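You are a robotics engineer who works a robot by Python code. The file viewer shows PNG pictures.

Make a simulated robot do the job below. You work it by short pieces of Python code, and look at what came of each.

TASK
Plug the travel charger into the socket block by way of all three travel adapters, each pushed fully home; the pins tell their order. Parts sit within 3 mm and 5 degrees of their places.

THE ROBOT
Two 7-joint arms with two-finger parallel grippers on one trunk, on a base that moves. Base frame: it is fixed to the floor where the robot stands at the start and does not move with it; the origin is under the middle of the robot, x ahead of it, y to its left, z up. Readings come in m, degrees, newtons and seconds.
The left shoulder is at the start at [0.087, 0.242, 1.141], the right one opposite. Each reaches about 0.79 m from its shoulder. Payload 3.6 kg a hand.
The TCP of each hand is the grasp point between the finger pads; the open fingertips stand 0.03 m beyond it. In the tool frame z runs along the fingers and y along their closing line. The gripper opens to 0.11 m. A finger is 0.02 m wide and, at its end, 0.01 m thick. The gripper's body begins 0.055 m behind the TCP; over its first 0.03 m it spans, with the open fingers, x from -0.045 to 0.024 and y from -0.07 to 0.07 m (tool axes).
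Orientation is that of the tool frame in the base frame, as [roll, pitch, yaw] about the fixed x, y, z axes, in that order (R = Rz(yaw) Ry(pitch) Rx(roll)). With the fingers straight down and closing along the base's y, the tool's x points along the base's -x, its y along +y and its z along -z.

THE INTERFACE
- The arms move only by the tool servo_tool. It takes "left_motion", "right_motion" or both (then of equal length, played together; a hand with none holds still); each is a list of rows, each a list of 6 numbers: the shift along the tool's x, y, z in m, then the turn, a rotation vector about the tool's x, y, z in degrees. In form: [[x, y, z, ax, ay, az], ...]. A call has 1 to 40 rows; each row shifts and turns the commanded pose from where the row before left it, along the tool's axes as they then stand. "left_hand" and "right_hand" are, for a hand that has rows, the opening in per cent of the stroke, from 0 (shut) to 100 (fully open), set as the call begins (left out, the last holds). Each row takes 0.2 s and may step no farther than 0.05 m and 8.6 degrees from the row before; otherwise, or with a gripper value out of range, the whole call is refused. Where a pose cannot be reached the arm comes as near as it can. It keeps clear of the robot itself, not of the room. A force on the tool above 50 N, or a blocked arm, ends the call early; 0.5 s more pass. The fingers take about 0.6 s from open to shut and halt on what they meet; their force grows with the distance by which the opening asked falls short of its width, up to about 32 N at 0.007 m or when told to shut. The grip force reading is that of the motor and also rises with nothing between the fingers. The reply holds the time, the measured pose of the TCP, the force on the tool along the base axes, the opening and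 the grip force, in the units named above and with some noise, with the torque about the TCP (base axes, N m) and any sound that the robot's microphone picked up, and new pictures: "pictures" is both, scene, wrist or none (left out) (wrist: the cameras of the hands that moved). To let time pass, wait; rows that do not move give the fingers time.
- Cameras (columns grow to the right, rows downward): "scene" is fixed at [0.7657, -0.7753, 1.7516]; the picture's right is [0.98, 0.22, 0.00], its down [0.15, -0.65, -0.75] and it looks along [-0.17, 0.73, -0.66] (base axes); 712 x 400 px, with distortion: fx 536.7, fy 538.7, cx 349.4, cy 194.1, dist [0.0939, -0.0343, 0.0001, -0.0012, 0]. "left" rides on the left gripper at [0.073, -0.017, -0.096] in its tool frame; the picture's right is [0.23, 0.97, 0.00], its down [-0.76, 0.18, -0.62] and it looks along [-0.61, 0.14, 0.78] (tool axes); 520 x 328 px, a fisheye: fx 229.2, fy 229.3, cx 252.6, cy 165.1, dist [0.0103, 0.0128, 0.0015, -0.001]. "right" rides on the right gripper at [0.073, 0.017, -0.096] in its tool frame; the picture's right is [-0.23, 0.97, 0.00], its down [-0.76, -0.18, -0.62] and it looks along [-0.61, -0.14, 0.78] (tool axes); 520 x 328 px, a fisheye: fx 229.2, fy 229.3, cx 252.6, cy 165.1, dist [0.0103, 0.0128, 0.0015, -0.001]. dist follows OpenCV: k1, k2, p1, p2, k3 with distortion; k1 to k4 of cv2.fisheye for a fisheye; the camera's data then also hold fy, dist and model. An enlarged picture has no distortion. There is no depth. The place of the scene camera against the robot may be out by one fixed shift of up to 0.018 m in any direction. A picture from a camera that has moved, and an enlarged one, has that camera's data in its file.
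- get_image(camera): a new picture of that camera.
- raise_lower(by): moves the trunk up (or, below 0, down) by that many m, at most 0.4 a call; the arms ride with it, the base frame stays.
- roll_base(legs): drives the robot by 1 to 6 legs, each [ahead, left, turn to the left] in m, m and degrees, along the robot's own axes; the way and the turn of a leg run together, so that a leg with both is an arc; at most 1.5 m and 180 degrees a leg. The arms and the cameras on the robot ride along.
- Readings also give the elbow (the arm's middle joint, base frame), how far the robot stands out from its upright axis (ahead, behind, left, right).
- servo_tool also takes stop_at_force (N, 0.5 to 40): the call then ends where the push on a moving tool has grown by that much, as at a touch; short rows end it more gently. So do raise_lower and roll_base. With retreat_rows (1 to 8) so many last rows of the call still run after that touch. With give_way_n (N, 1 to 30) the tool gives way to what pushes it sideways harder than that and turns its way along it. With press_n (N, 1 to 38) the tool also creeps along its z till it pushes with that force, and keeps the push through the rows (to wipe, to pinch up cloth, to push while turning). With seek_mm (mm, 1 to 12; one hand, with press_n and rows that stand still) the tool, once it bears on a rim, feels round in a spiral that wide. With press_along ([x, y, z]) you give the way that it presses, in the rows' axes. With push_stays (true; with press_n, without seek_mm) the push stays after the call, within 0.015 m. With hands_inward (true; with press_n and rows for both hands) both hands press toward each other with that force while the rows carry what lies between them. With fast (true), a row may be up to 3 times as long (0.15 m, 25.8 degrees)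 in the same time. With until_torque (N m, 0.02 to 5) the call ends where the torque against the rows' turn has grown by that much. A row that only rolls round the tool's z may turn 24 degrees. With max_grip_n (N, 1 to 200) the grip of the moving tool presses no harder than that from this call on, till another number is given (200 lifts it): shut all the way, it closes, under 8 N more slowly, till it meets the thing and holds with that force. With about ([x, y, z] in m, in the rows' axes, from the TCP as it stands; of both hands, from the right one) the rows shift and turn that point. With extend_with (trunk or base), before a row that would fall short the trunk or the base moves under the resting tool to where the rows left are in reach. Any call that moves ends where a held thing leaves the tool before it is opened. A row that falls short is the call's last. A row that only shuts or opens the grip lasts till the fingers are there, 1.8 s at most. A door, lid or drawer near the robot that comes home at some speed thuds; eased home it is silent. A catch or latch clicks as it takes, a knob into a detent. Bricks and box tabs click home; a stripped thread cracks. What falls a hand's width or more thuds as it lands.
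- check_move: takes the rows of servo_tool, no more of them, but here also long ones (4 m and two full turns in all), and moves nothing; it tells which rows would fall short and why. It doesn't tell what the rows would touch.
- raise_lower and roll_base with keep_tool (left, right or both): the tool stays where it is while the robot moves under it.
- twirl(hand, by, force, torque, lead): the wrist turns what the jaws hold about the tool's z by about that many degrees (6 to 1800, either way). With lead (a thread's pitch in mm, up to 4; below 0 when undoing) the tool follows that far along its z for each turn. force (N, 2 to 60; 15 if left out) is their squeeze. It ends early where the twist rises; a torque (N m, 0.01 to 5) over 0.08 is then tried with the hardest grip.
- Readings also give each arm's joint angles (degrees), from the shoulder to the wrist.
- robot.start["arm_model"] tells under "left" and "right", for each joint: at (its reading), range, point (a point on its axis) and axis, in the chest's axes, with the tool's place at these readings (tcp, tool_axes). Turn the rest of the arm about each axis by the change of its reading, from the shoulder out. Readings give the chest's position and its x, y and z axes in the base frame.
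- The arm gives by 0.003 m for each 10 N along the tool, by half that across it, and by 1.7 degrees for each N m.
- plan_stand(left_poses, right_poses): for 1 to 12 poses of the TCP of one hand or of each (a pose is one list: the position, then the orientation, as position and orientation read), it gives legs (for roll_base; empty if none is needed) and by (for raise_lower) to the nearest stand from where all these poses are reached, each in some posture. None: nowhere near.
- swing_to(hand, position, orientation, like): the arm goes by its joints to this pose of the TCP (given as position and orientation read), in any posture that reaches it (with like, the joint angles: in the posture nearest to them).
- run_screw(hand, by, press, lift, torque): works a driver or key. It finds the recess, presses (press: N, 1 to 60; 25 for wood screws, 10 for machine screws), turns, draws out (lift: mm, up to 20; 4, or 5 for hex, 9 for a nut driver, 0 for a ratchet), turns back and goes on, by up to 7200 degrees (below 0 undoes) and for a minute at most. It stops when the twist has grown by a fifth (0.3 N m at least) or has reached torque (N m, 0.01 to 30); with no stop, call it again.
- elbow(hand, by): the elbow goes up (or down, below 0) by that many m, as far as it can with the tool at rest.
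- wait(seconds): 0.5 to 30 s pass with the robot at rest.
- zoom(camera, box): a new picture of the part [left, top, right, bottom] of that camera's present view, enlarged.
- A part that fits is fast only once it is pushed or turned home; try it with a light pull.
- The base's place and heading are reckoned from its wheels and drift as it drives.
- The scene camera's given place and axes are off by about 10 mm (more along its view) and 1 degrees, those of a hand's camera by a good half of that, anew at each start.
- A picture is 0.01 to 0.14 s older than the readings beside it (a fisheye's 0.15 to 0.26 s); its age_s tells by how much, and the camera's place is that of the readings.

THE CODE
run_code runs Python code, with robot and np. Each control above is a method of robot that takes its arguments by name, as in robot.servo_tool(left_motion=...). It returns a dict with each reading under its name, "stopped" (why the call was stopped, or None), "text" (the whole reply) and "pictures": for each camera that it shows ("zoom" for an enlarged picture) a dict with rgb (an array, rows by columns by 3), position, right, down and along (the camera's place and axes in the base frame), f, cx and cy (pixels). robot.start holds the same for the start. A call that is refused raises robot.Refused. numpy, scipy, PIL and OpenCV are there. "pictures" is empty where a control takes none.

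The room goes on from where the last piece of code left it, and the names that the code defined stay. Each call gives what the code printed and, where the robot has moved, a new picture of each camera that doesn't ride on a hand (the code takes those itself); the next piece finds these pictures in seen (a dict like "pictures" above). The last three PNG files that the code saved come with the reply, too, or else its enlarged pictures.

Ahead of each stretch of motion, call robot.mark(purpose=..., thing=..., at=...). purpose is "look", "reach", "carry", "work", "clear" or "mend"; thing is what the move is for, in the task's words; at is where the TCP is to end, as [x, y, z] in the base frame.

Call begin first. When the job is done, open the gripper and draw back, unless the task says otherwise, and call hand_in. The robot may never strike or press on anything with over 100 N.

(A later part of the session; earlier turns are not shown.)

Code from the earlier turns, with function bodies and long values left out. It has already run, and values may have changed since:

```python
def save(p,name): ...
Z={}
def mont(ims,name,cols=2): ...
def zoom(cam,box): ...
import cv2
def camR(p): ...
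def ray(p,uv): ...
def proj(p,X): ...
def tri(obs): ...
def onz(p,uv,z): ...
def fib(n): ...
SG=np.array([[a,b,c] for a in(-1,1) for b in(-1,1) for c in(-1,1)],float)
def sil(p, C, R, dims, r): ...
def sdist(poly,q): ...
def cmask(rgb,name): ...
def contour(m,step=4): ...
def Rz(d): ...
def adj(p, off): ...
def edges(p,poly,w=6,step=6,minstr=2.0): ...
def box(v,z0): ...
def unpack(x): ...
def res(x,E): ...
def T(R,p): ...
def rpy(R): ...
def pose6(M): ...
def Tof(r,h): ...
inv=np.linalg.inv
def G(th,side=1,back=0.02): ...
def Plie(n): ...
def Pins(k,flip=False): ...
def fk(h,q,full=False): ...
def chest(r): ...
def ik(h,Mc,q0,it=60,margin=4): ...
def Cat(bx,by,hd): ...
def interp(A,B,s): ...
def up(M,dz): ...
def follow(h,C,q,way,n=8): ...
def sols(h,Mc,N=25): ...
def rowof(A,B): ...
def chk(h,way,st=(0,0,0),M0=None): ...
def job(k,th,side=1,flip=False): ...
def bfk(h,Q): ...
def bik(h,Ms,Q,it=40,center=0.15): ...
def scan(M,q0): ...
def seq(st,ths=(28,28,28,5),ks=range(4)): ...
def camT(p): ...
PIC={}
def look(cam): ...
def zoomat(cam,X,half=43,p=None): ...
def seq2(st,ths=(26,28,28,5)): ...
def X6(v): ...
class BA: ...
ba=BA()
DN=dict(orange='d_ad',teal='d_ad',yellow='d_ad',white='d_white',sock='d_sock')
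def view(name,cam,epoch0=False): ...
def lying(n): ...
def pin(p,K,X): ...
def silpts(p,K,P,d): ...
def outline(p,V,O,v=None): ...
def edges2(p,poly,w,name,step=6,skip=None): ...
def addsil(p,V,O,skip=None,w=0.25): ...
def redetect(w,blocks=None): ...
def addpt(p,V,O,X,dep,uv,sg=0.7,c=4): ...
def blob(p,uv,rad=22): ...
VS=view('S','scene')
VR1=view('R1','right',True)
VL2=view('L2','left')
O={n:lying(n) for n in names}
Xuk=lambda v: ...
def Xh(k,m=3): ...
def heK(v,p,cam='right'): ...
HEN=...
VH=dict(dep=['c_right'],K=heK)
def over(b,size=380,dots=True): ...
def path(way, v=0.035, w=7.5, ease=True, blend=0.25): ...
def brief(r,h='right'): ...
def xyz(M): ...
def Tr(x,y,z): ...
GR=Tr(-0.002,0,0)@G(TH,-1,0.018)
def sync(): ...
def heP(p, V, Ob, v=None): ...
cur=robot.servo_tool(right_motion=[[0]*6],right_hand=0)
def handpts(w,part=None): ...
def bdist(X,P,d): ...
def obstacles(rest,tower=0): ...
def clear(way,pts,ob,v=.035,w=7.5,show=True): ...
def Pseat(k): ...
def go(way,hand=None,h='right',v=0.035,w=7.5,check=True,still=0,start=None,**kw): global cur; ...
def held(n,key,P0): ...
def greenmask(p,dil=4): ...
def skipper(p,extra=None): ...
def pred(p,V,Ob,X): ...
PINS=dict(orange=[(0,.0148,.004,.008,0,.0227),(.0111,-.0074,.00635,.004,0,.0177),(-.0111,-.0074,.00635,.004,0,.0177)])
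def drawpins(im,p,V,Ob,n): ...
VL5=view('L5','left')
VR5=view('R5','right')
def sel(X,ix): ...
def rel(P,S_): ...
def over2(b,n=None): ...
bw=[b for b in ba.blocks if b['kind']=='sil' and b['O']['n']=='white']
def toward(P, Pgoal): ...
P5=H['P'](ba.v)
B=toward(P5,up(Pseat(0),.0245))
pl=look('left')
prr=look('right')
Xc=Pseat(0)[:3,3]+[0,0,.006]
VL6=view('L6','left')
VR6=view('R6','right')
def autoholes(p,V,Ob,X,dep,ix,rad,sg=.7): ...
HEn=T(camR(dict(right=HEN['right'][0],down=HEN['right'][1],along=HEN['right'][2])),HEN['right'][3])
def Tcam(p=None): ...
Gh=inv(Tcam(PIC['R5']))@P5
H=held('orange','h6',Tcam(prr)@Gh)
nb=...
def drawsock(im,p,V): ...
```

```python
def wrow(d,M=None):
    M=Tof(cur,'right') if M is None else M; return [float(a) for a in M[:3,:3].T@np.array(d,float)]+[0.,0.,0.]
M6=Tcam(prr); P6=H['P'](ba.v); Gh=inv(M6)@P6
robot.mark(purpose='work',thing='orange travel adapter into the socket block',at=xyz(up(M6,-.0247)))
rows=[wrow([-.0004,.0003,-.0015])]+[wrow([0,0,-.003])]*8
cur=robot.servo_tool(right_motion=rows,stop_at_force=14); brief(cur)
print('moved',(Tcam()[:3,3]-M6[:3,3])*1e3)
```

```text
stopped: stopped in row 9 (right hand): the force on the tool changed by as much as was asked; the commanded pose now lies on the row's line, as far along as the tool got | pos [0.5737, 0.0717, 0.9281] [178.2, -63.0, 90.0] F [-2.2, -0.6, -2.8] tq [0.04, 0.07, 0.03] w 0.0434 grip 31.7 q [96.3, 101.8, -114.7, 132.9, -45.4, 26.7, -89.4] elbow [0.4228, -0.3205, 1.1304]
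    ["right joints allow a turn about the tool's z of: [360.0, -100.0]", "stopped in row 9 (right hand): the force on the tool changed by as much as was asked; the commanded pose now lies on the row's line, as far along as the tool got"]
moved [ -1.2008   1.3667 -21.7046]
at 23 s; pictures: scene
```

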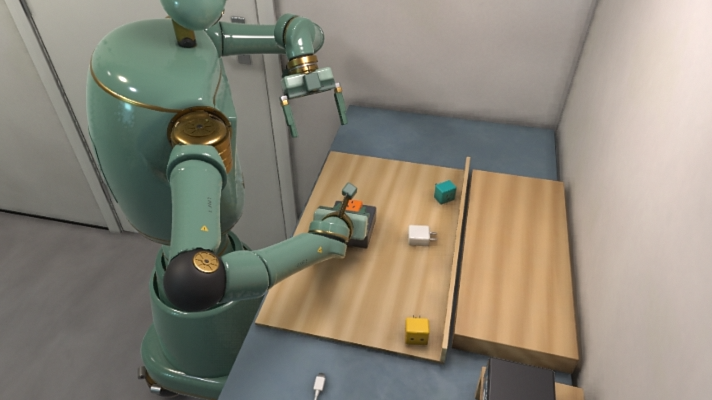

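```python
Xc=Pseat(0)[:3,3]
i1=zoomat('left',Xc,36)
dn=wrow([0,0,-1])[:3]
cur=robot.servo_tool(right_motion=[[0.]*6]*7,press_n=30,press_along=dn); brief(cur)
print('moved',(Tcam()[:3,3]-M6[:3,3])*1e3)
i2=zoomat('left',Xc,36); i3=zoomat('right',Xc+[0,0,.012],70)
mont([i1['rgb'],i2['rgb'],i3['rgb']],'a.png',3)
```

```text
stopped: None | pos [0.5717, 0.0719, 0.925] [178.2, -63.1, 90.1] F [0.6, -1.3, 31.1] tq [0.0, 0.28, 0.07] w 0.0434 grip 32.2 q [96.4, 101.2, -115.6, 132.1, -43.8, 26.4, -91.3] elbow [0.4235, -0.321, 1.1294]
    ["right joints allow a turn about the tool's z of: [360.0, -90.0]", 'heard: snap']
moved [ -0.067    0.2047 -25.2655]
at 24 s; pictures: scene, a.png
```

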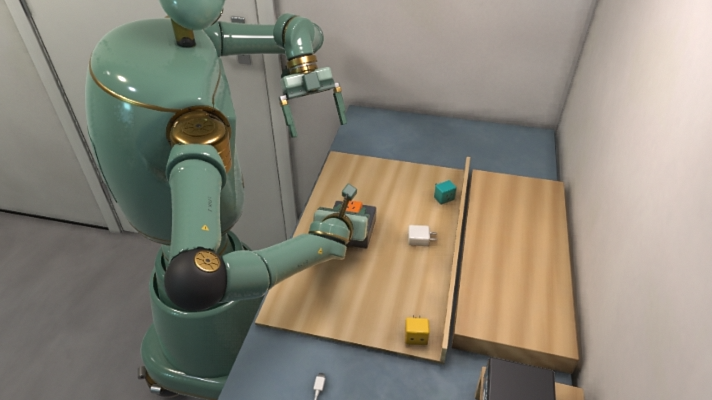

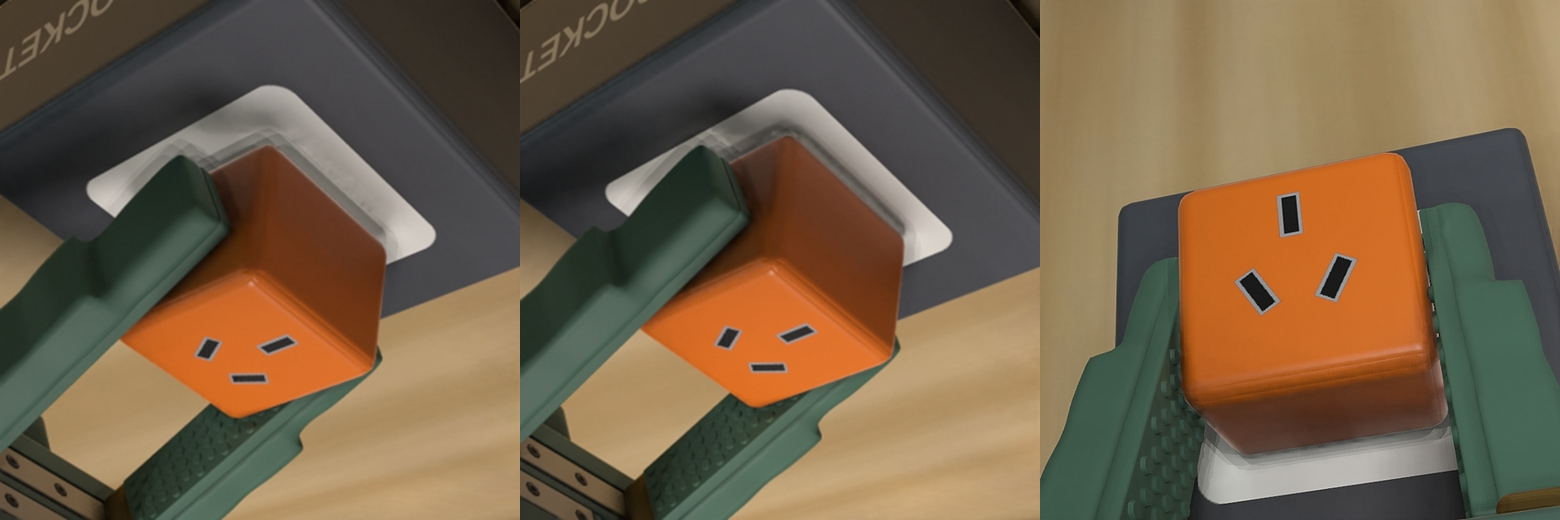

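```python
cur=robot.wait(seconds=0.5); brief(cur); print('moved',(Tcam()[:3,3]-M6[:3,3])*1e3)
```

```text
stopped: None | pos [0.5717, 0.0719, 0.925] [178.4, -62.9, 90.1] F [0.0, -0.7, 29.3] tq [0.28, 0.16, -0.09] w 0.0434 grip 31.4 q [96.5, 101.2, -115.6, 132.1, -43.8, 26.5, -91.4] elbow [0.4235, -0.321, 1.1294]
moved [ -0.0637   0.2427 -25.2344]
at 25 s; pictures: scene
```

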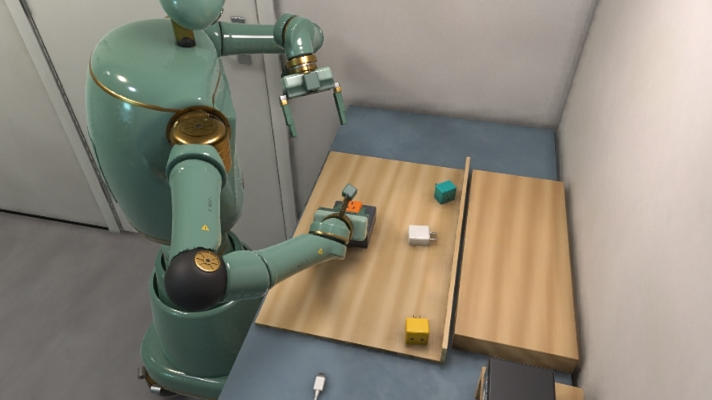

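```python
robot.mark(purpose='clear',thing='orange travel adapter',at=xyz(Tof(cur,'right')))
cur=robot.servo_tool(right_motion=[wrow([0,0,.0012]),wrow([0,0,.0012])]); brief(cur); print('moved',(Tcam()[:3,3]-M6[:3,3])*1e3)
```

```text
stopped: None | pos [0.5717, 0.0719, 0.925] [178.5, -62.9, 90.0] F [0.1, -2.2, 19.2] tq [0.1, 0.28, 0.1] w 0.0434 grip 31.9 q [96.2, 101.2, -115.3, 132.3, -44.0, 26.4, -91.0] elbow [0.425, -0.3199, 1.1283]
    ["right joints allow a turn about the tool's z of: [360.0, -100.0]"]
moved [ -0.0219   0.2349 -25.2305]
at 26 s; pictures: scene
```

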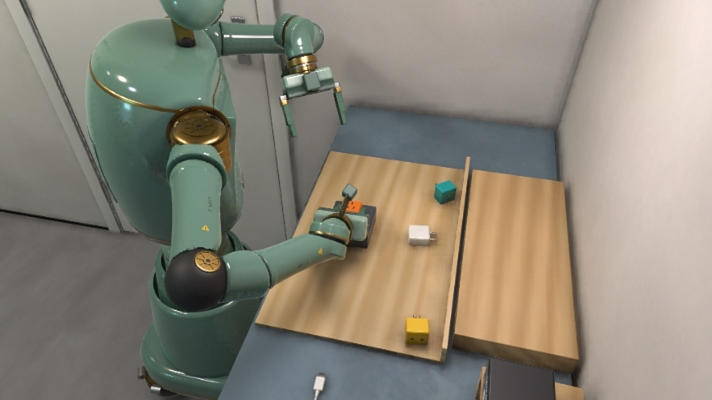

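```python
cur=robot.servo_tool(right_motion=[wrow([0,0,.0028]),wrow([0,0,.0028])]); brief(cur); print('moved',(Tcam()[:3,3]-M6[:3,3])*1e3)
M=Tcam(); A=O['teal']['P'](ba.v)@GR
way=[M@Tr(0.004,0,-.045),Tr(0.01,0,.055)@M@Tr(0,0,-.06),A@Tr(0,0,-.10),A@Tr(0,0,-.045)]
D=clear(way,handpts(.07),obstacles(['teal','white','yellow'],1)); print((D[:,-3]*1e3).round())
print(robot.check_move(right_motion=path([M]+way))['text'])
D=clear([A@Tr(0,0,-.1),A],handpts(.07),obstacles(['white'],1),show=False); print((D[-1]*1e3).round())
```

```text
stopped: None | pos [0.5717, 0.072, 0.925] [178.4, -62.9, 89.9] F [-0.9, -3.5, 0.2] tq [0.18, 0.04, 0.06] w 0.0434 grip 31.3 q [95.9, 101.3, -115.0, 132.5, -44.4, 26.3, -90.5] elbow [0.4256, -0.3225, 1.1329]
    ["right joints allow a turn about the tool's z of: [360.0, -90.0]"]
moved [ -0.0569   0.3035 -25.1895]
{'board': (47, 26), 'rail': (2, 26), 'shelf': (10, 25), 'boxes': (242, 3), 'sock': (12, 0), 'teal': (15, 26), 'white': (61, 17), 'yellow': (134, 1), 'tower': (12, 0), 'Lfing': (131, 13), 'Lbody': (176, 14)} 27
[ 12.  17.  39.  56.  55.  55.  56.  56.  58.  63.  72.  83.  96. 100. 104. 106. 110. 118. 127. 137. 148. 160. 171. 183. 184. 177. 173.]
every row is in reach
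{'board': (7, 24), 'rail': (-6, 22), 'shelf': (4, 23), 'boxes': (264, 8), 'sock': (3, 1), 'white': (23, 9), 'tower': (-9, 2), 'Lfing': (115, 10), 'Lbody': (170, 11)} 25
[  7.  -6.   7. 304. 131.  63. 160. 202. 257.]
at 26 s; pictures: scene
```

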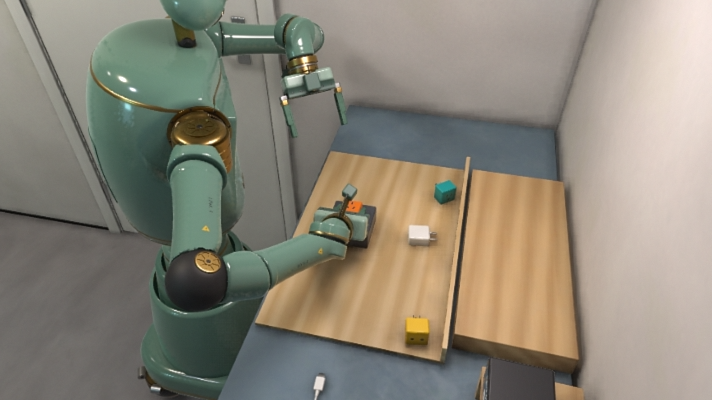

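```python
def camof(p,V):
    K=V['K'](ba.v,p); q={k:p[k] for k in('f','cx','cy')}; q['position']=K[:3,3]; q['right'],q['down'],q['along']=K[:3,:3].T; return q
z0=ba.v['z0'][0]
PIC['Srail']=zoom('scene',[400,145,518,211]); PIC['Srail2']=zoom('scene',[385,300,503,366])
for uv in [(165,107),(303,308),(450,518)]: print('foot R5',onz(camof(PIC['R5t'],VR5),uv,z0))
print('foot L2',onz(camof(PIC['L2o'],VL2),(370,391),z0))
mont([PIC['Srail']['rgb'],PIC['Srail2']['rgb'],PIC['L5t']['rgb'],PIC['R6t']['rgb']],'a.png')
save(PIC['L4'],'b.png')
```

```text
foot R5 [0.8198 0.3698 0.8524]
foot R5 [0.8171 0.26   0.8524]
foot R5 [0.8156 0.1741 0.8524]
foot L2 [0.8196 0.3728 0.8524]
at 26 s; pictures: a.png, b.png
```

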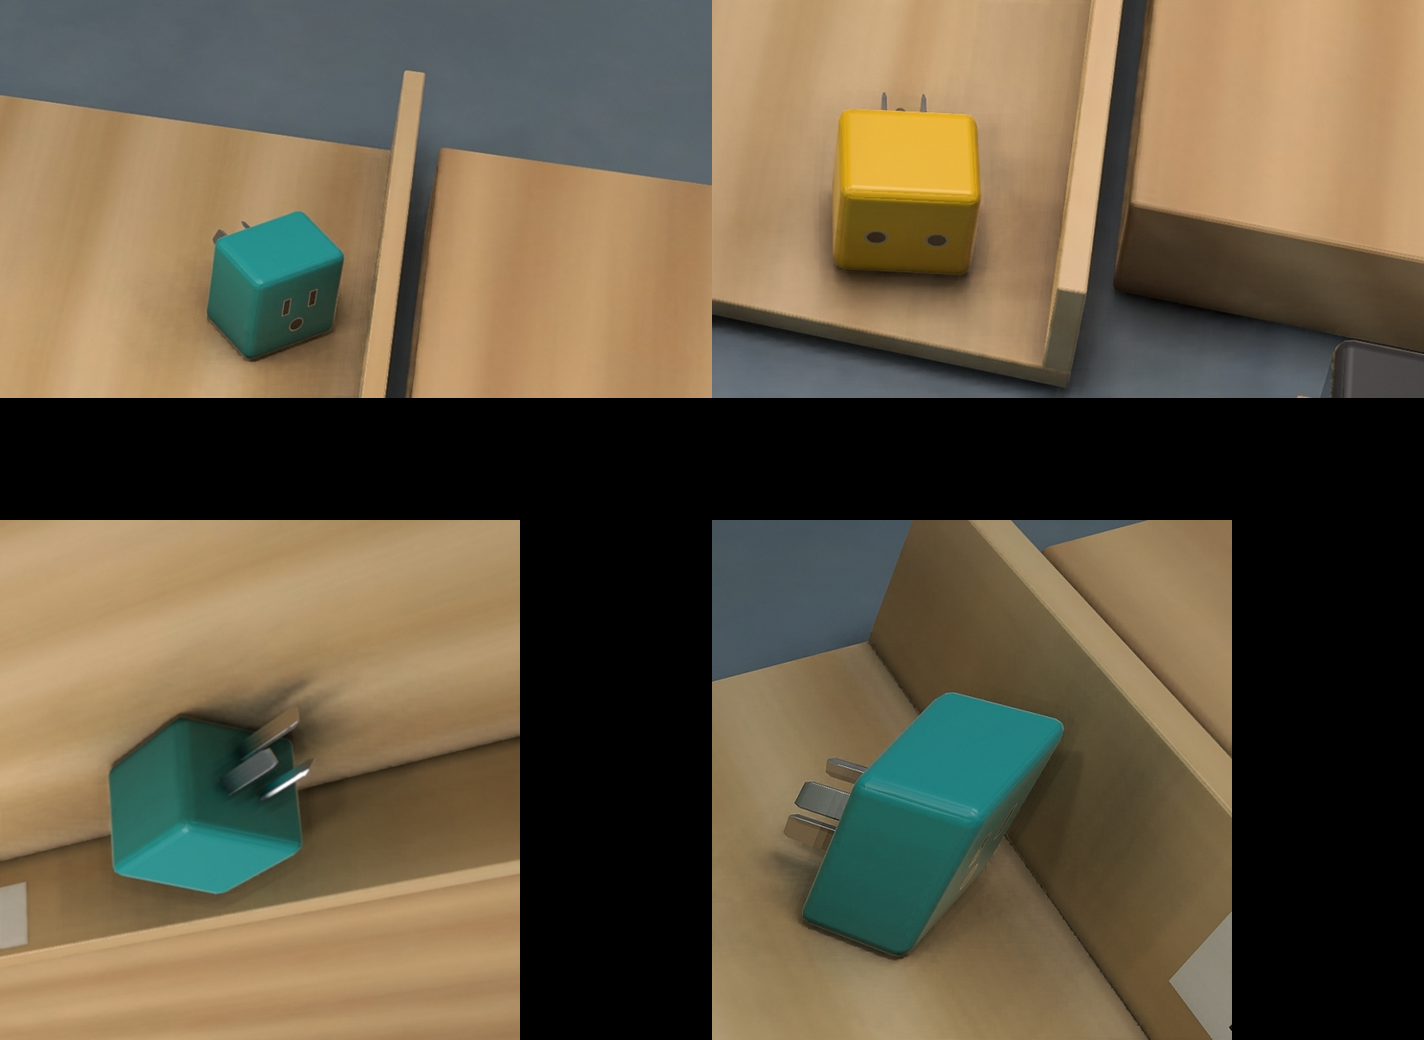

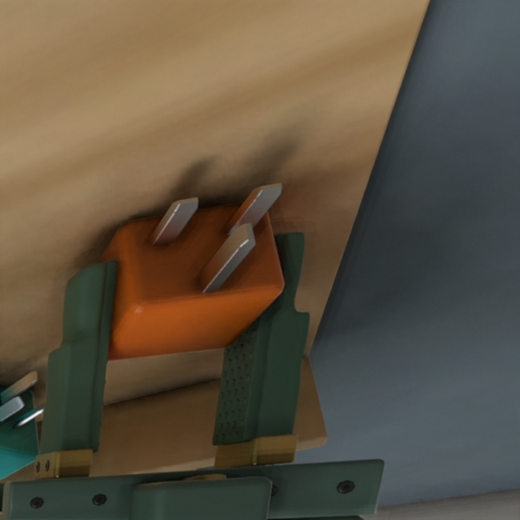

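```python
cS2=camof(PIC['Srail2'],VS); cS1=camof(PIC['Srail'],VS)
f2=onz(cS2,(331,365),z0); f1=onz(cS1,(391,150),z0); print(f1,f2)
for c,f,uv in((cS2,f2,(345,289)),(cS1,f1,(405,71))):
    o,d=ray(c,uv); t=(f[1]-o[1])/d[1]; print('top',o+t*d)
print('shelf corner',onz(cS2,(404,287),z0-.008)); o,d=ray(cS2,(420,202)); f=onz(cS2,(404,287),z0-.008); print(o+d*(f[1]-o[1])/d[1])
for p,uvs in ((PIC['R2f1'],[(338,134),(290,140),(262,165),(205,268),(180,288),(141,299),(105,360),(68,425),(0,510)]),(PIC['R2f2'],[(133,147),(205,137),(228,150),(290,240),(310,249),(357,249),(400,305),(450,365),(519,440)])):
    c=camof(p,VH)
    for uv in uvs:
        o,d=ray(c,uv); X=o+d*(0.0095-o[0])/d[0]; print('(%.1f, %.1f)'%((abs(X[1])-.055)*1e3,X[2]*1e3),end=' ')
    print()
```

```text
[0.8208 0.3727 0.8524] [ 0.8079 -0.2052  0.8524]
top [ 0.8076 -0.2052  0.895 ]
top [0.8208 0.3727 0.8965]
shelf corner [ 0.8285 -0.1673  0.8444]
[ 0.8277 -0.1673  0.8917]
(0.6, 29.7) (7.6, 30.6) (9.6, 25.5) (8.7, 4.8) (10.4, 1.7) (14.9, 1.0) (14.3, -9.0) (13.7, -18.4) (15.2, -28.8) 
(0.8, 30.6) (8.8, 29.6) (10.1, 25.5) (9.7, 4.8) (10.8, 2.6) (14.7, 1.1) (14.5, -9.1) (14.6, -18.6) (15.1, -29.0)
at 26 s; pictures: none, as the robot has not moved
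```

```python
def handpts(w,part=None):
    P=[]
    def bx(lo,hi,n): P.extend(np.stack(np.meshgrid(*[np.linspace(a,b,k) for a,b,k in zip(lo,hi,n)]),-1).reshape(-1,3))
    for s in(-1,1): bx([-.01,s*w/2,.003],[.01,s*(w/2+.01),.03],(3,2,10)); bx([-.0105,s*w/2,-.055],[.0105,s*(w/2+.015),.002],(3,2,15))
    bx([-.045,-.07,-.125],[.024,.07,-.055],(6,10,6)); bx([-.045,-.045,-.24],[.045,.045,-.125],(5,5,6)); bx([.06,0,-.125],[.10,.037,-.082],(3,3,3))
    P=np.array(P)
    if part is not None:
        Gp,d,pl=part; q=SG*d[:3]/2; q=np.vstack([q,[[d[0]/2+pl,a,b] for a in(-.011,.011) for b in(-.014,.008)]]); P=np.vstack([P,q@Gp[:3,:3].T+Gp[:3,3]])
    return P
_ob=obstacles
def obstacles(rest,tower=0):
    ob=_ob(rest,tower); z0=ba.v['z0'][0]
    ob['rail']=(T(Rz(-1.3),[.8137+.005,.084,z0+.022]),[.01,.58,.044]); ob['shelf']=(T(Rz(-1.3),[.975,.1,z0+.02]),[.28,.55,.045]); return ob
GT=Tr(0.001,0,0)@G(6,-1,0.025)
for n,w in (('teal',.052),('yellow',.058)):
    A=O[n]['P'](ba.v)@GT; X=handpts(w)@A[:3,:3].T+A[:3,3]; print(n,{k:round(bdist(X,*o)*1e3,1) for k,o in obstacles([n],1).items()})
M=Tcam(); A=O['teal']['P'](ba.v)@GT; B=Pseat(1)@GT; A2=O['yellow']['P'](ba.v)@GT; B2=Pseat(2)@GT
w=[M,M@Tr(0.004,0,-.045),Tr(0.01,0,.055)@M@Tr(0,0,-.06),A@Tr(0,0,-.10),A,up(A,.08),up(B,.07),B,B@Tr(0,0,-.06),up(A2,.09),A2,up(A2,.08),up(B2,.06),B2]
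print(robot.check_move(right_motion=[rowof(a,b) for a,b in zip(w[:-1],w[1:])])['text'])
X=handpts(.0434)@B[:3,:3].T+B[:3,3]; print({k:round(bdist(X,*o)*1e3,1) for k,o in obstacles([],1).items()})
way=[M@Tr(0.004,0,-.045),Tr(0.01,0,.055)@M@Tr(0,0,-.06),A@Tr(0,0,-.09),A@Tr(0,0,-.04)]
D=clear(way,handpts(.058),obstacles(['teal','white','yellow'],1))
```

```text
teal {'board': np.float64(15.9), 'rail': np.float64(0.9), 'shelf': np.float64(21.8), 'boxes': np.float64(340.5), 'sock': np.float64(131.1), 'teal': np.float64(4.2), 'tower': np.float64(159.1), 'Lfing': np.float64(164.4), 'Lbody': np.float64(206.3)}
yellow {'board': np.float64(15.9), 'rail': np.float64(4.6), 'shelf': np.float64(25.5), 'boxes': np.float64(39.1), 'sock': np.float64(197.7), 'yellow': np.float64(7.2), 'tower': np.float64(226.4), 'Lfing': np.float64(389.3), 'Lbody': np.float64(430.0)}
every row is in reach
{'board': np.float64(59.7), 'rail': np.float64(171.4), 'shelf': np.float64(192.3), 'boxes': np.float64(259.5), 'sock': np.float64(36.9), 'tower': np.float64(5.9), 'Lfing': np.float64(147.8), 'Lbody': np.float64(231.2)}
{'board': (56, 25), 'rail': (12, 25), 'shelf': (26, 25), 'boxes': (244, 3), 'sock': (12, 0), 'teal': (14, 25), 'white': (74, 14), 'yellow': (134, 1), 'tower': (6, 0), 'Lfing': (93, 13), 'Lbody': (125, 15)} 26
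at 26 s; pictures: scene
```

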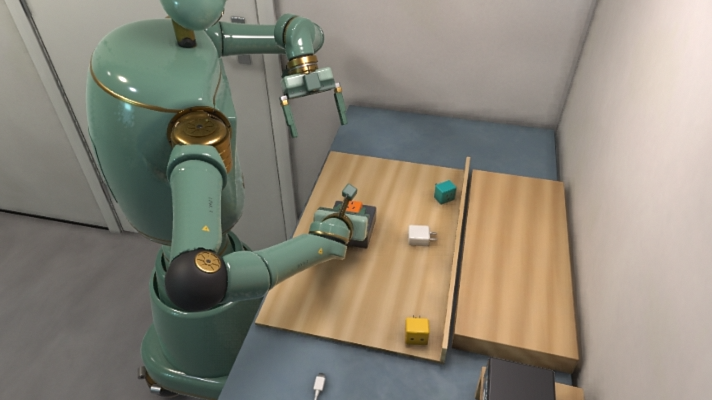

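```python
GT=Tr(0.002,0,0)@G(2,-1,0.0265)
A=O['teal']['P'](ba.v)@GT; X=handpts(.052)@A[:3,:3].T+A[:3,3]; print({k:round(float(bdist(X,*o))*1e3,1) for k,o in obstacles(['teal'],1).items()})
way=[M@Tr(0.004,0,-.045),Tr(0.01,0,.055)@M@Tr(0,0,-.06),A@Tr(0,0,-.085),A@Tr(0,0,-.036)]
clear(way,handpts(.06),obstacles(['teal','white','yellow'],1))
robot.mark(purpose='clear',thing='orange travel adapter',at=xyz(way[0]))
cur=robot.servo_tool(right_motion=[[0.]*6],right_hand=56); brief(cur)
robot.mark(purpose='reach',thing='teal travel adapter',at=xyz(A))
go(way,start=Tcam(),still=2)
prr=look('right'); pl=look('left')
PIC['R7']=zoomat('right',O['teal']['P'](ba.v)[:3,3]+[0,0,.01],75,prr); PIC['L7t']=zoomat('left',O['teal']['P'](ba.v)[:3,3]+[0,0,.015],32,pl); PIC['S7t']=zoomat('scene',O['teal']['P'](ba.v)[:3,3]+[0,0,.015],36)
PIC['L7']=zoomat('left',Pseat(0)[:3,3],43,pl); PIC['S7']=zoomat('scene',Pseat(0)[:3,3]-[0,0,.015],43)
mont([PIC[k]['rgb'] for k in('R7','L7t','L7')],'a.png',3); mont([PIC[k]['rgb'] for k in('S7t','S7')],'b.png',2)
print('cam-based TCP minus goal',rel(Tcam(prr),way[-1]))
```

```text
{'board': 18.0, 'rail': 3.2, 'shelf': 23.7, 'boxes': 349.6, 'sock': 131.4, 'teal': 4.2, 'tower': 159.3, 'Lfing': 157.5, 'Lbody': 193.4}
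{'board': (54, 25), 'rail': (11, 25), 'shelf': (27, 25), 'boxes': (244, 3), 'sock': (12, 0), 'teal': (13, 25), 'white': (73, 14), 'yellow': (134, 1), 'tower': (7, 0), 'Lfing': (86, 13), 'Lbody': (115, 15)} 26
stopped: None | pos [0.5721, 0.0707, 0.924] [178.4, -62.9, 89.9] F [-0.3, 0.0, -0.1] tq [0.0, 0.0, 0.01] w 0.0612 grip 0.1 q [95.9, 101.4, -115.3, 132.5, -44.1, 26.2, -91.0] elbow [0.4256, -0.3225, 1.1329]
    ["right joints allow a turn about the tool's z of: [360.0, -90.0]"]
stopped: None | pos [0.7776, 0.2471, 0.9347] [179.7, 1.9, -50.8] F [0.7, -0.5, -0.5] tq [-0.02, 0.02, 0.01] w 0.0612 grip 0.0 q [93.0, 27.2, -76.5, 61.0, -137.8, 116.1, 73.5] elbow [0.6188, 0.0055, 1.1061]
    ["right joints allow a turn about the tool's z of: [110.0, -250.0]"]
   rows 28 left over (base axes, mm) [0.1706 0.0882 2.0483] [ 0.2672 -0.1689  0.1059]
cam-based TCP minus goal [ 0.4491  0.5362 -1.671  -0.2432  0.1309 -0.2192]
at 33 s; pictures: scene, a.png, b.png
```

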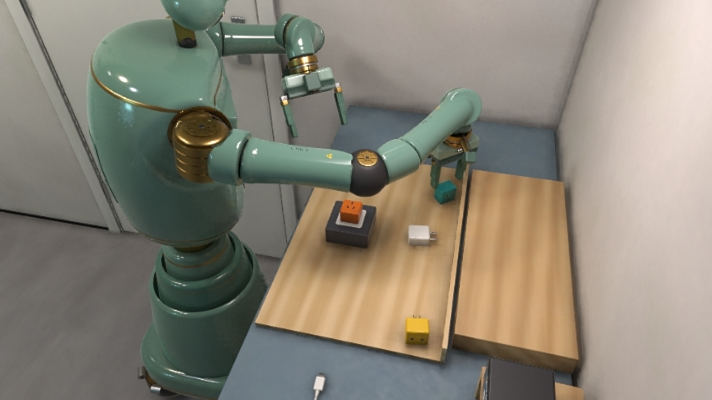

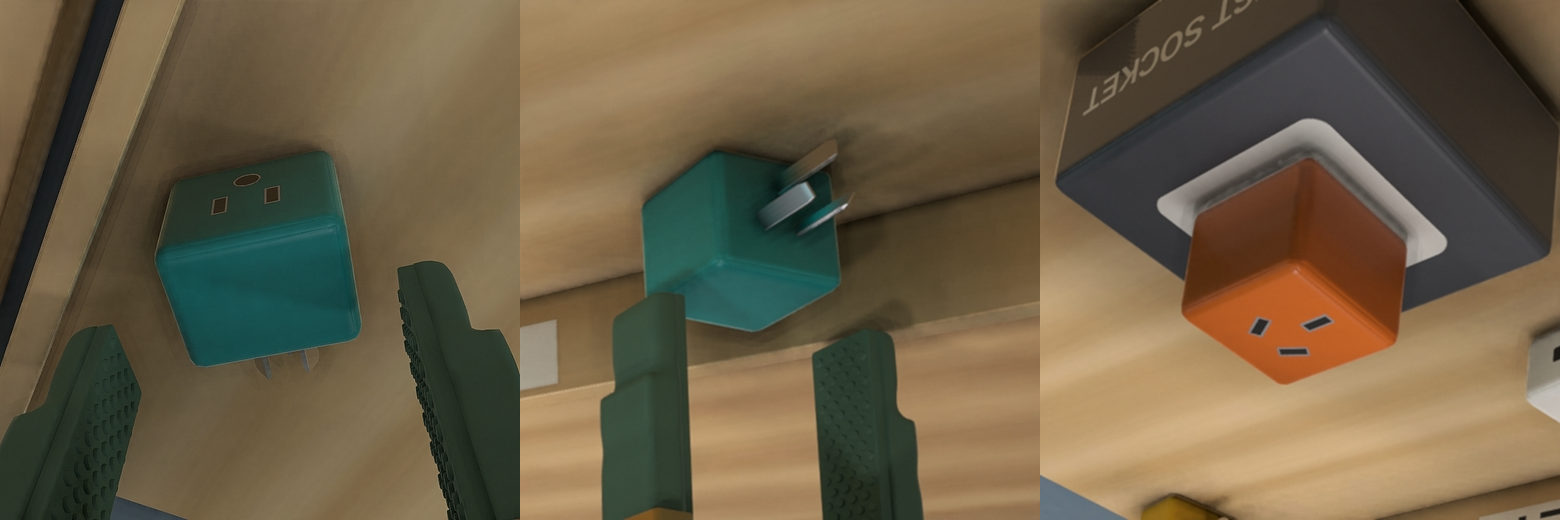

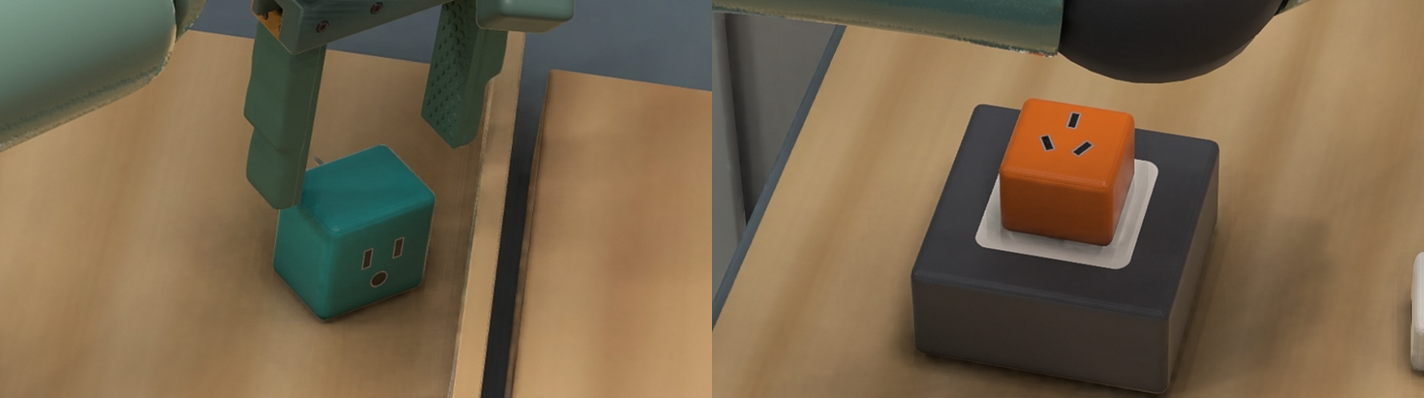

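```python
VL7=view('L7','left'); VR7=view('R7','right'); ba.v['v_L7'][:]=ba.v['v_L6']
SO=held('orange','s_orange',Pseat(0))
nb=[autoholes(PIC['L7'],VL7,SO,Xh('h_au'),['h_au'],[0,1,2],18),autoholes(PIC['S7'],VS,SO,Xh('h_au'),['h_au'],[0,1,2],14),
 addpt(PIC['R7'],VR7,O['teal'],Xh('h_us'),['h_us'],[(272,194),(220,205.5),(247,179.5)],1),
 addsil(PIC['L7'],VL7,SO),addsil(PIC['S7'],VS,SO),addsil(PIC['L7'],VL7,O['sock'],skip=lambda q:q[1]>260 and 130<q[0]<375),addsil(PIC['S7'],VS,O['sock'],skip=lambda q:q[1]<135 and 300<q[0]<435),
 addsil(PIC['R7'],VR7,O['teal']),addsil(PIC['L7t'],VL7,O['teal'],skip=lambda q:q[0]<175 and q[1]>280)]
ba.solve(['s_orange','v_L7','v_R7'],it=3)
for w in (7,4): redetect(w,nb); ba.solve(['s_orange','v_L7','v_R7'],it=3)
redetect(3,nb); ba.solve(it=3); sync()
for n in ('c_right','v_L7','v_R7','p_teal','p_sock','z0','d_ad'): print(n,ba.v[n])
print('orange - seat',rel(SO['P'](ba.v),Pseat(0)))
Pt=heP(PIC['R7'],VR7,O['teal']); print('grasp in tool frame',np.array(rowof(np.eye(4),Pt@GT)))
print('by cam pose',np.array(rowof(Tcam(prr),O['teal']['P'](ba.v)@GT)))
def drawfing(p,V,Mt,w):
    im=p['rgb'].copy()
    for s in(-1,1):
        q=np.array([[.01,s*w/2,-.02],[.01,s*w/2,.03],[-.01,s*w/2,.03],[-.01,s*w/2,-.02]])@Mt[:3,:3].T+Mt[:3,3]
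        cv2.polylines(im,[(pin(p,V['K'](ba.v,p),q)*16).astype(np.int32)],False,(255,255,0),1,cv2.LINE_AA,4)
    return im
Mt=O['teal']['P'](ba.v)@inv(Pt)
mont([drawfing(PIC['R7'],VR7,Mt,.0612),drawfing(PIC['L7t'],VL7,Mt,.0612),drawfing(PIC['S7t'],VS,Mt,.0612)[:,150:670]],'a.png',3)
```

```text
holes moved [[-0.8, -1.3], [-1.0, -1.7], [-0.8, -1.7]]
   holes moved [[-0.8, 0.1], [-0.9, 0.3], [-1.1, 0.2]]
c_right [ 0.003  -0.0026 -0.0105 -0.0066  0.0038 -0.0117]
v_L7 [-0.0002  0.0002 -0.     -0.0006  0.001  -0.0003]
v_R7 [ 0.0003  0.0007 -0.0003 -0.0004  0.0002  0.0001]
p_teal [0.7779 0.2466 2.2549]
p_sock [ 0.573   0.0884 -0.0266]
z0 [0.8524]
d_ad [0.0339 0.0436 0.0438 0.0044]
orange - seat [-0.1154 -0.0501 -0.0635  0.2003  0.0823  0.3081]
grasp in tool frame [ 0.0012  0.0006  0.035   0.2572 -0.0803 -0.1059]
by cam pose [ 0.0007  0.0008  0.0343  0.2517 -0.1055 -0.1062]
at 33 s; pictures: a.png
```

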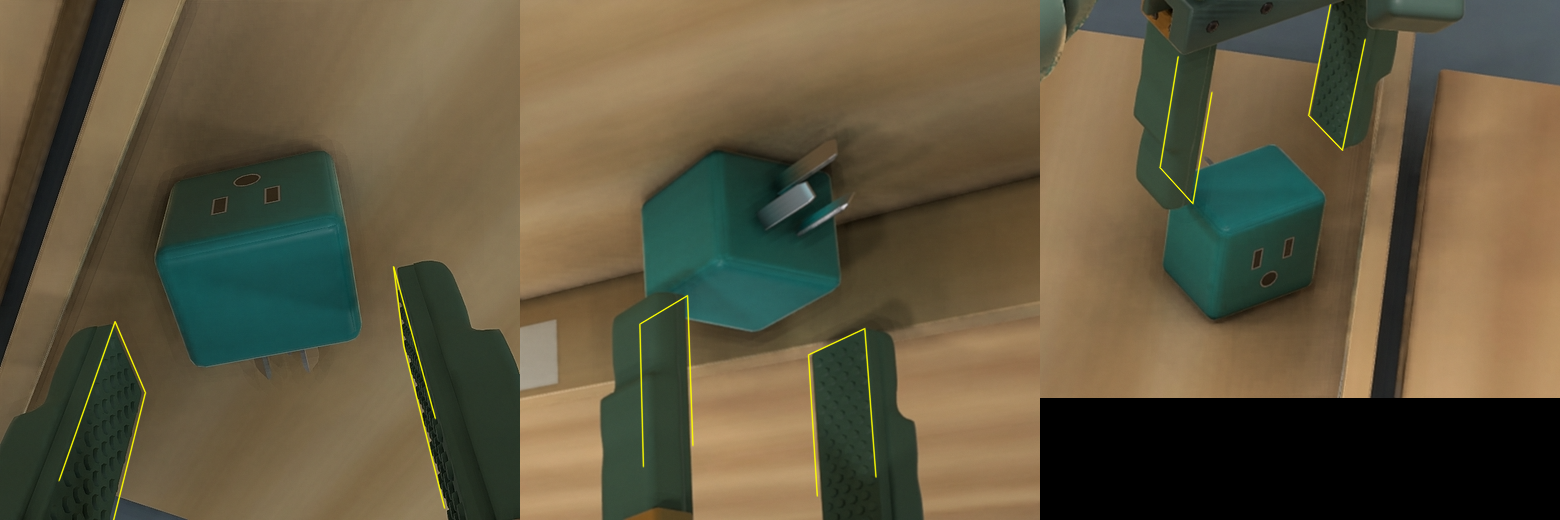

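```python
M=Tcam(prr); A=M@X6(np.r_[.0008,.0008,.0347,np.radians([.25,-.1,-.1])])
robot.mark(purpose='reach',thing='teal travel adapter',at=xyz(A))
go([A],hand=47.5,v=0.012,start=M,stop_at_force=8)
if cur['stopped'] is None:
    cur=robot.servo_tool(right_motion=[[0]*6],right_hand=0); brief(cur)
prr=look('right'); print(rel(Tcam(prr),A))
PIC['R8']=zoomat('right',O['teal']['P'](ba.v)[:3,3],75,prr); PIC['S8']=zoomat('scene',O['teal']['P'](ba.v)[:3,3]+[0,0,.015],36); PIC['L8']=zoomat('left',O['teal']['P'](ba.v)[:3,3]+[0,0,.015],32)
mont([PIC['R8']['rgb'],PIC['L8']['rgb'],PIC['S8']['rgb'][:,100:620]],'a.png',3)
```

```text
stopped: None | pos [0.7769, 0.2472, 0.9012] [-179.8, 1.7, -50.9] F [-0.5, -0.3, -0.2] tq [-0.03, 0.0, -0.01] w 0.0523 grip 0.1 q [89.0, 27.2, -75.8, 61.1, -138.4, 111.8, 75.6] elbow [0.6156, 0.0043, 1.0871]
    ["right joints allow a turn about the tool's z of: [110.0, -250.0]"]
   rows 5 left over (base axes, mm) [ 0.3598  0.1921 -0.8263] [0.101  0.3424 0.0946]
stopped: None | pos [0.7774, 0.2474, 0.9012] [-179.9, 1.7, -50.9] F [0.8, -0.5, -0.1] tq [-0.03, -0.01, -0.01] w 0.043 grip 31.3 q [89.0, 27.0, -75.9, 60.8, -138.3, 111.8, 75.4] elbow [0.6169, 0.008, 1.0877]
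    ["right joints allow a turn about the tool's z of: [110.0, -250.0]"]
[ 0.288   0.4219 -0.5632 -0.2594 -0.0985  0.0315]
at 36 s; pictures: scene, a.png
```

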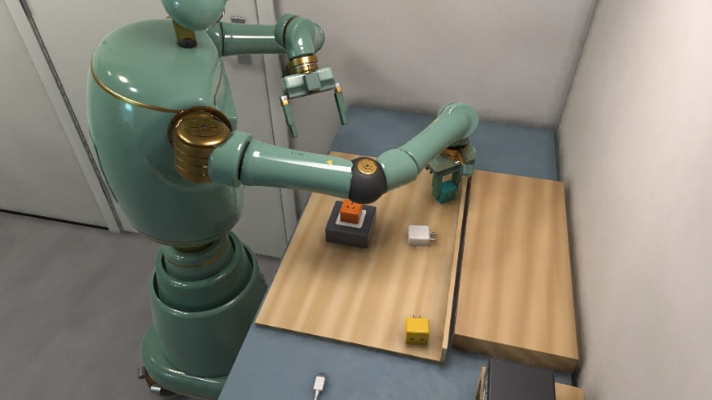

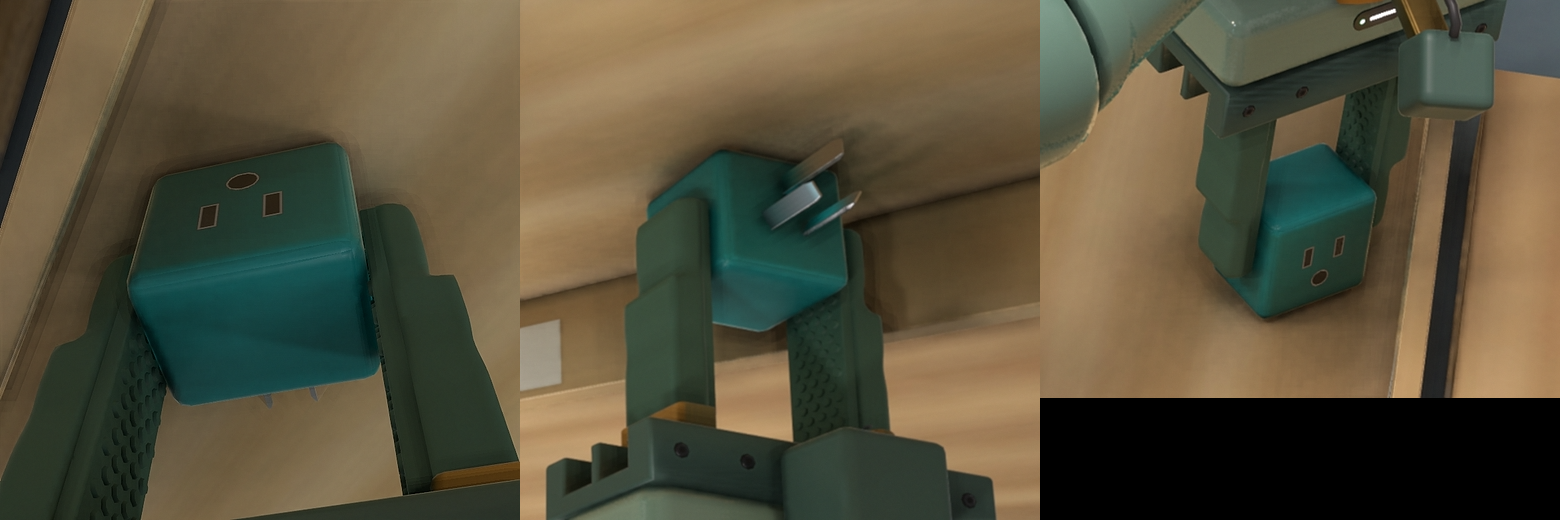

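```python
PINS['teal']=[(0,-.0105,.0016,.00635,0,.020),(.0068,.0038,.0016,.00635,30,.0173),(-.0068,.0038,.0016,.00635,-30,.0173)]
PINS['yellow']=[(0,-.0083,.0047,.0047,0,.021),(.00635,.0036,.0015,.00635,0,.017),(-.00635,.0036,.0015,.00635,0,.017)]
PINS['white']=[(.0095,0,.004,.004,0,.019),(-.0095,0,.004,.004,0,.019)]
def pv(p,V,n,Ob=None,size=300):
    Ob=Ob or O[n]; im=drawpins(p['rgb'].copy(),p,V,Ob,n); c=pred(p,V,Ob,[[ba.v[DN[n]][0]/2+.008,0,0]])[0].astype(int); h=size//4
    im=np.pad(im,((h,h),(h,h),(0,0)))[c[1]:c[1]+2*h,c[0]:c[0]+2*h]; return cv2.resize(im,None,fx=2,fy=2,interpolation=cv2.INTER_CUBIC)
mont([pv(PIC['R6t'],VR6,'teal',size=380),pv(PIC['L7t'],VL7,'teal',size=380),pv(PIC['L2y'],VL2,'yellow',size=380),pv(Z['yellow'],VS,'yellow',size=380),pv(PIC['R1y'],VR1,'yellow',size=380),pv(PIC['R6w'],VR6,'white',size=380),pv(PIC['R1w'],VR1,'white',size=380),pv(Z['white'],VS,'white',size=380)],'a.png',4)
VR8=view('R8','right'); M=Tcam(prr); H=held('teal','h8',O['teal']['P'](ba.v))
nb=[addpt(PIC['R8'],VR8,H,Xh('h_us'),['h_us'],[(272,204),(208,216.5),(242,181.5)],1),addsil(PIC['R8'],VR8,H,skip=lambda q:(q[0]<165 and q[1]>280) or (q[0]>355 and 200<q[1]<360))]
ba.solve(['h8'],it=3)
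for w in (5,3): redetect(w,nb); ba.solve(['h8'],it=3)
Gh=heP(PIC['R8'],VR8,H); print('in hand vs plan',rel(Gh,inv(GT)))
def seat_on(Pl,n): return Pl@Tr(-(ba.v['d_ad'][0]+ba.v[DN[n]][0])/2,0,0)
S1=Pseat(1); B=up(S1,.027)@inv(Gh)
way=[Tr(-.004,0,.075)@M,Tr(.02,0,.04)@B,B]
clear(way,handpts(.044,(Gh,ba.v['d_ad'],.02)),obstacles(['white','yellow'],1))
print(robot.check_move(right_motion=path([M]+way))['text'])
```

```text
in hand vs plan [-0.1992 -0.0643 -0.0563 -0.1875 -0.5892  0.2137]
{'board': (17, 0), 'rail': (10, 0), 'shelf': (31, 0), 'boxes': (245, 23), 'sock': (41, 25), 'white': (83, 12), 'yellow': (126, 24), 'tower': (8, 25), 'Lfing': (72, 11), 'Lbody': (103, 8)} 26
every row is in reach
at 36 s; pictures: scene, a.png
```

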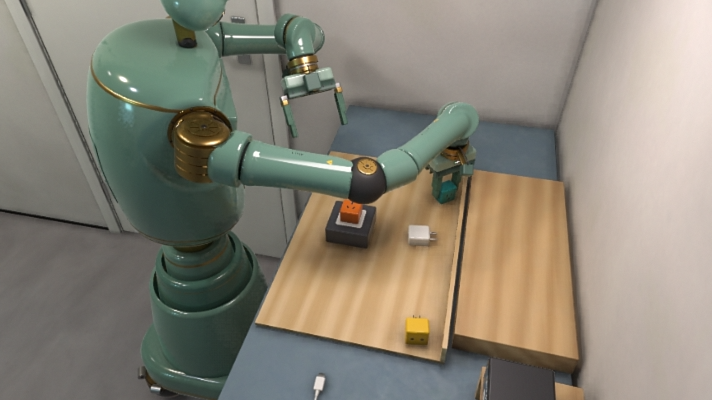

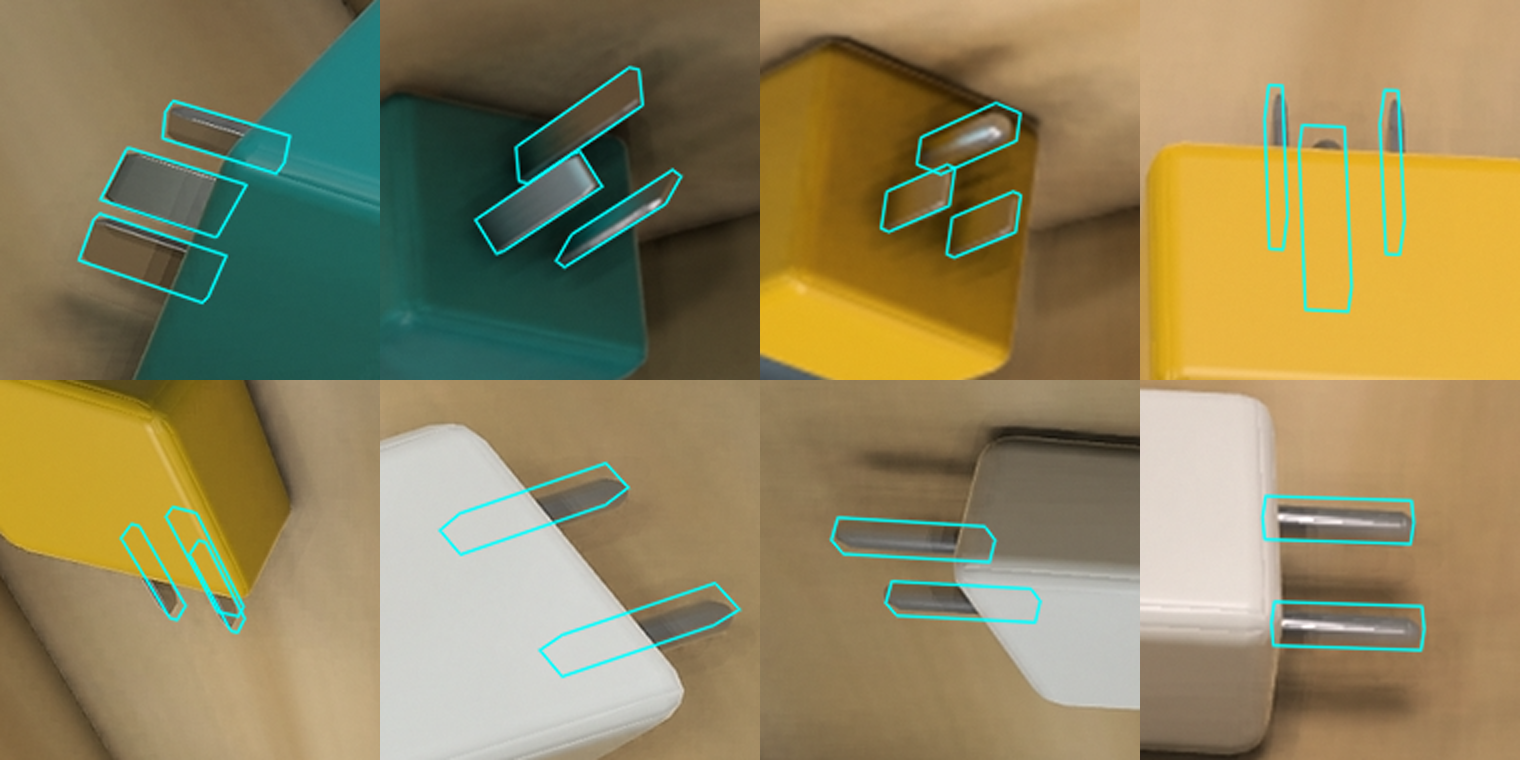

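```python
robot.mark(purpose='carry',thing='teal travel adapter',at=xyz(B))
go(way,start=M,still=2)
pl=look('left'); prr=look('right'); Xc=S1[:3,3]-[0,0,.005]
PIC['L9']=zoomat('left',Xc,50,pl); PIC['R9']=zoomat('right',Xc+[0,0,.01],80,prr); PIC['S9']=zoomat('scene',Xc,40)
print('cam-based TCP minus goal',rel(Tcam(prr),B))
mont([PIC['L9']['rgb'],PIC['R9']['rgb'],PIC['S9']['rgb'][:,100:620]],'a.png',3)
```

```text
stopped: None | pos [0.5732, 0.0591, 0.9747] [162.5, -88.8, 106.2] F [0.5, -0.4, 0.6] tq [0.01, -0.01, 0.0] w 0.043 grip 31.7 q [87.6, 101.6, -115.3, 126.5, -148.3, -47.8, 51.4] elbow [0.4222, -0.3242, 1.1409]
    ["right joints allow a turn about the tool's z of: [130.0, -230.0]"]
   rows 28 left over (base axes, mm) [-0.7039  2.9307  0.9166] [-0.2631  0.1588 -0.0338]
cam-based TCP minus goal [-1.1261 -1.7044 -1.1407  0.2469 -0.145   0.1646]
at 42 s; pictures: scene, a.png
```

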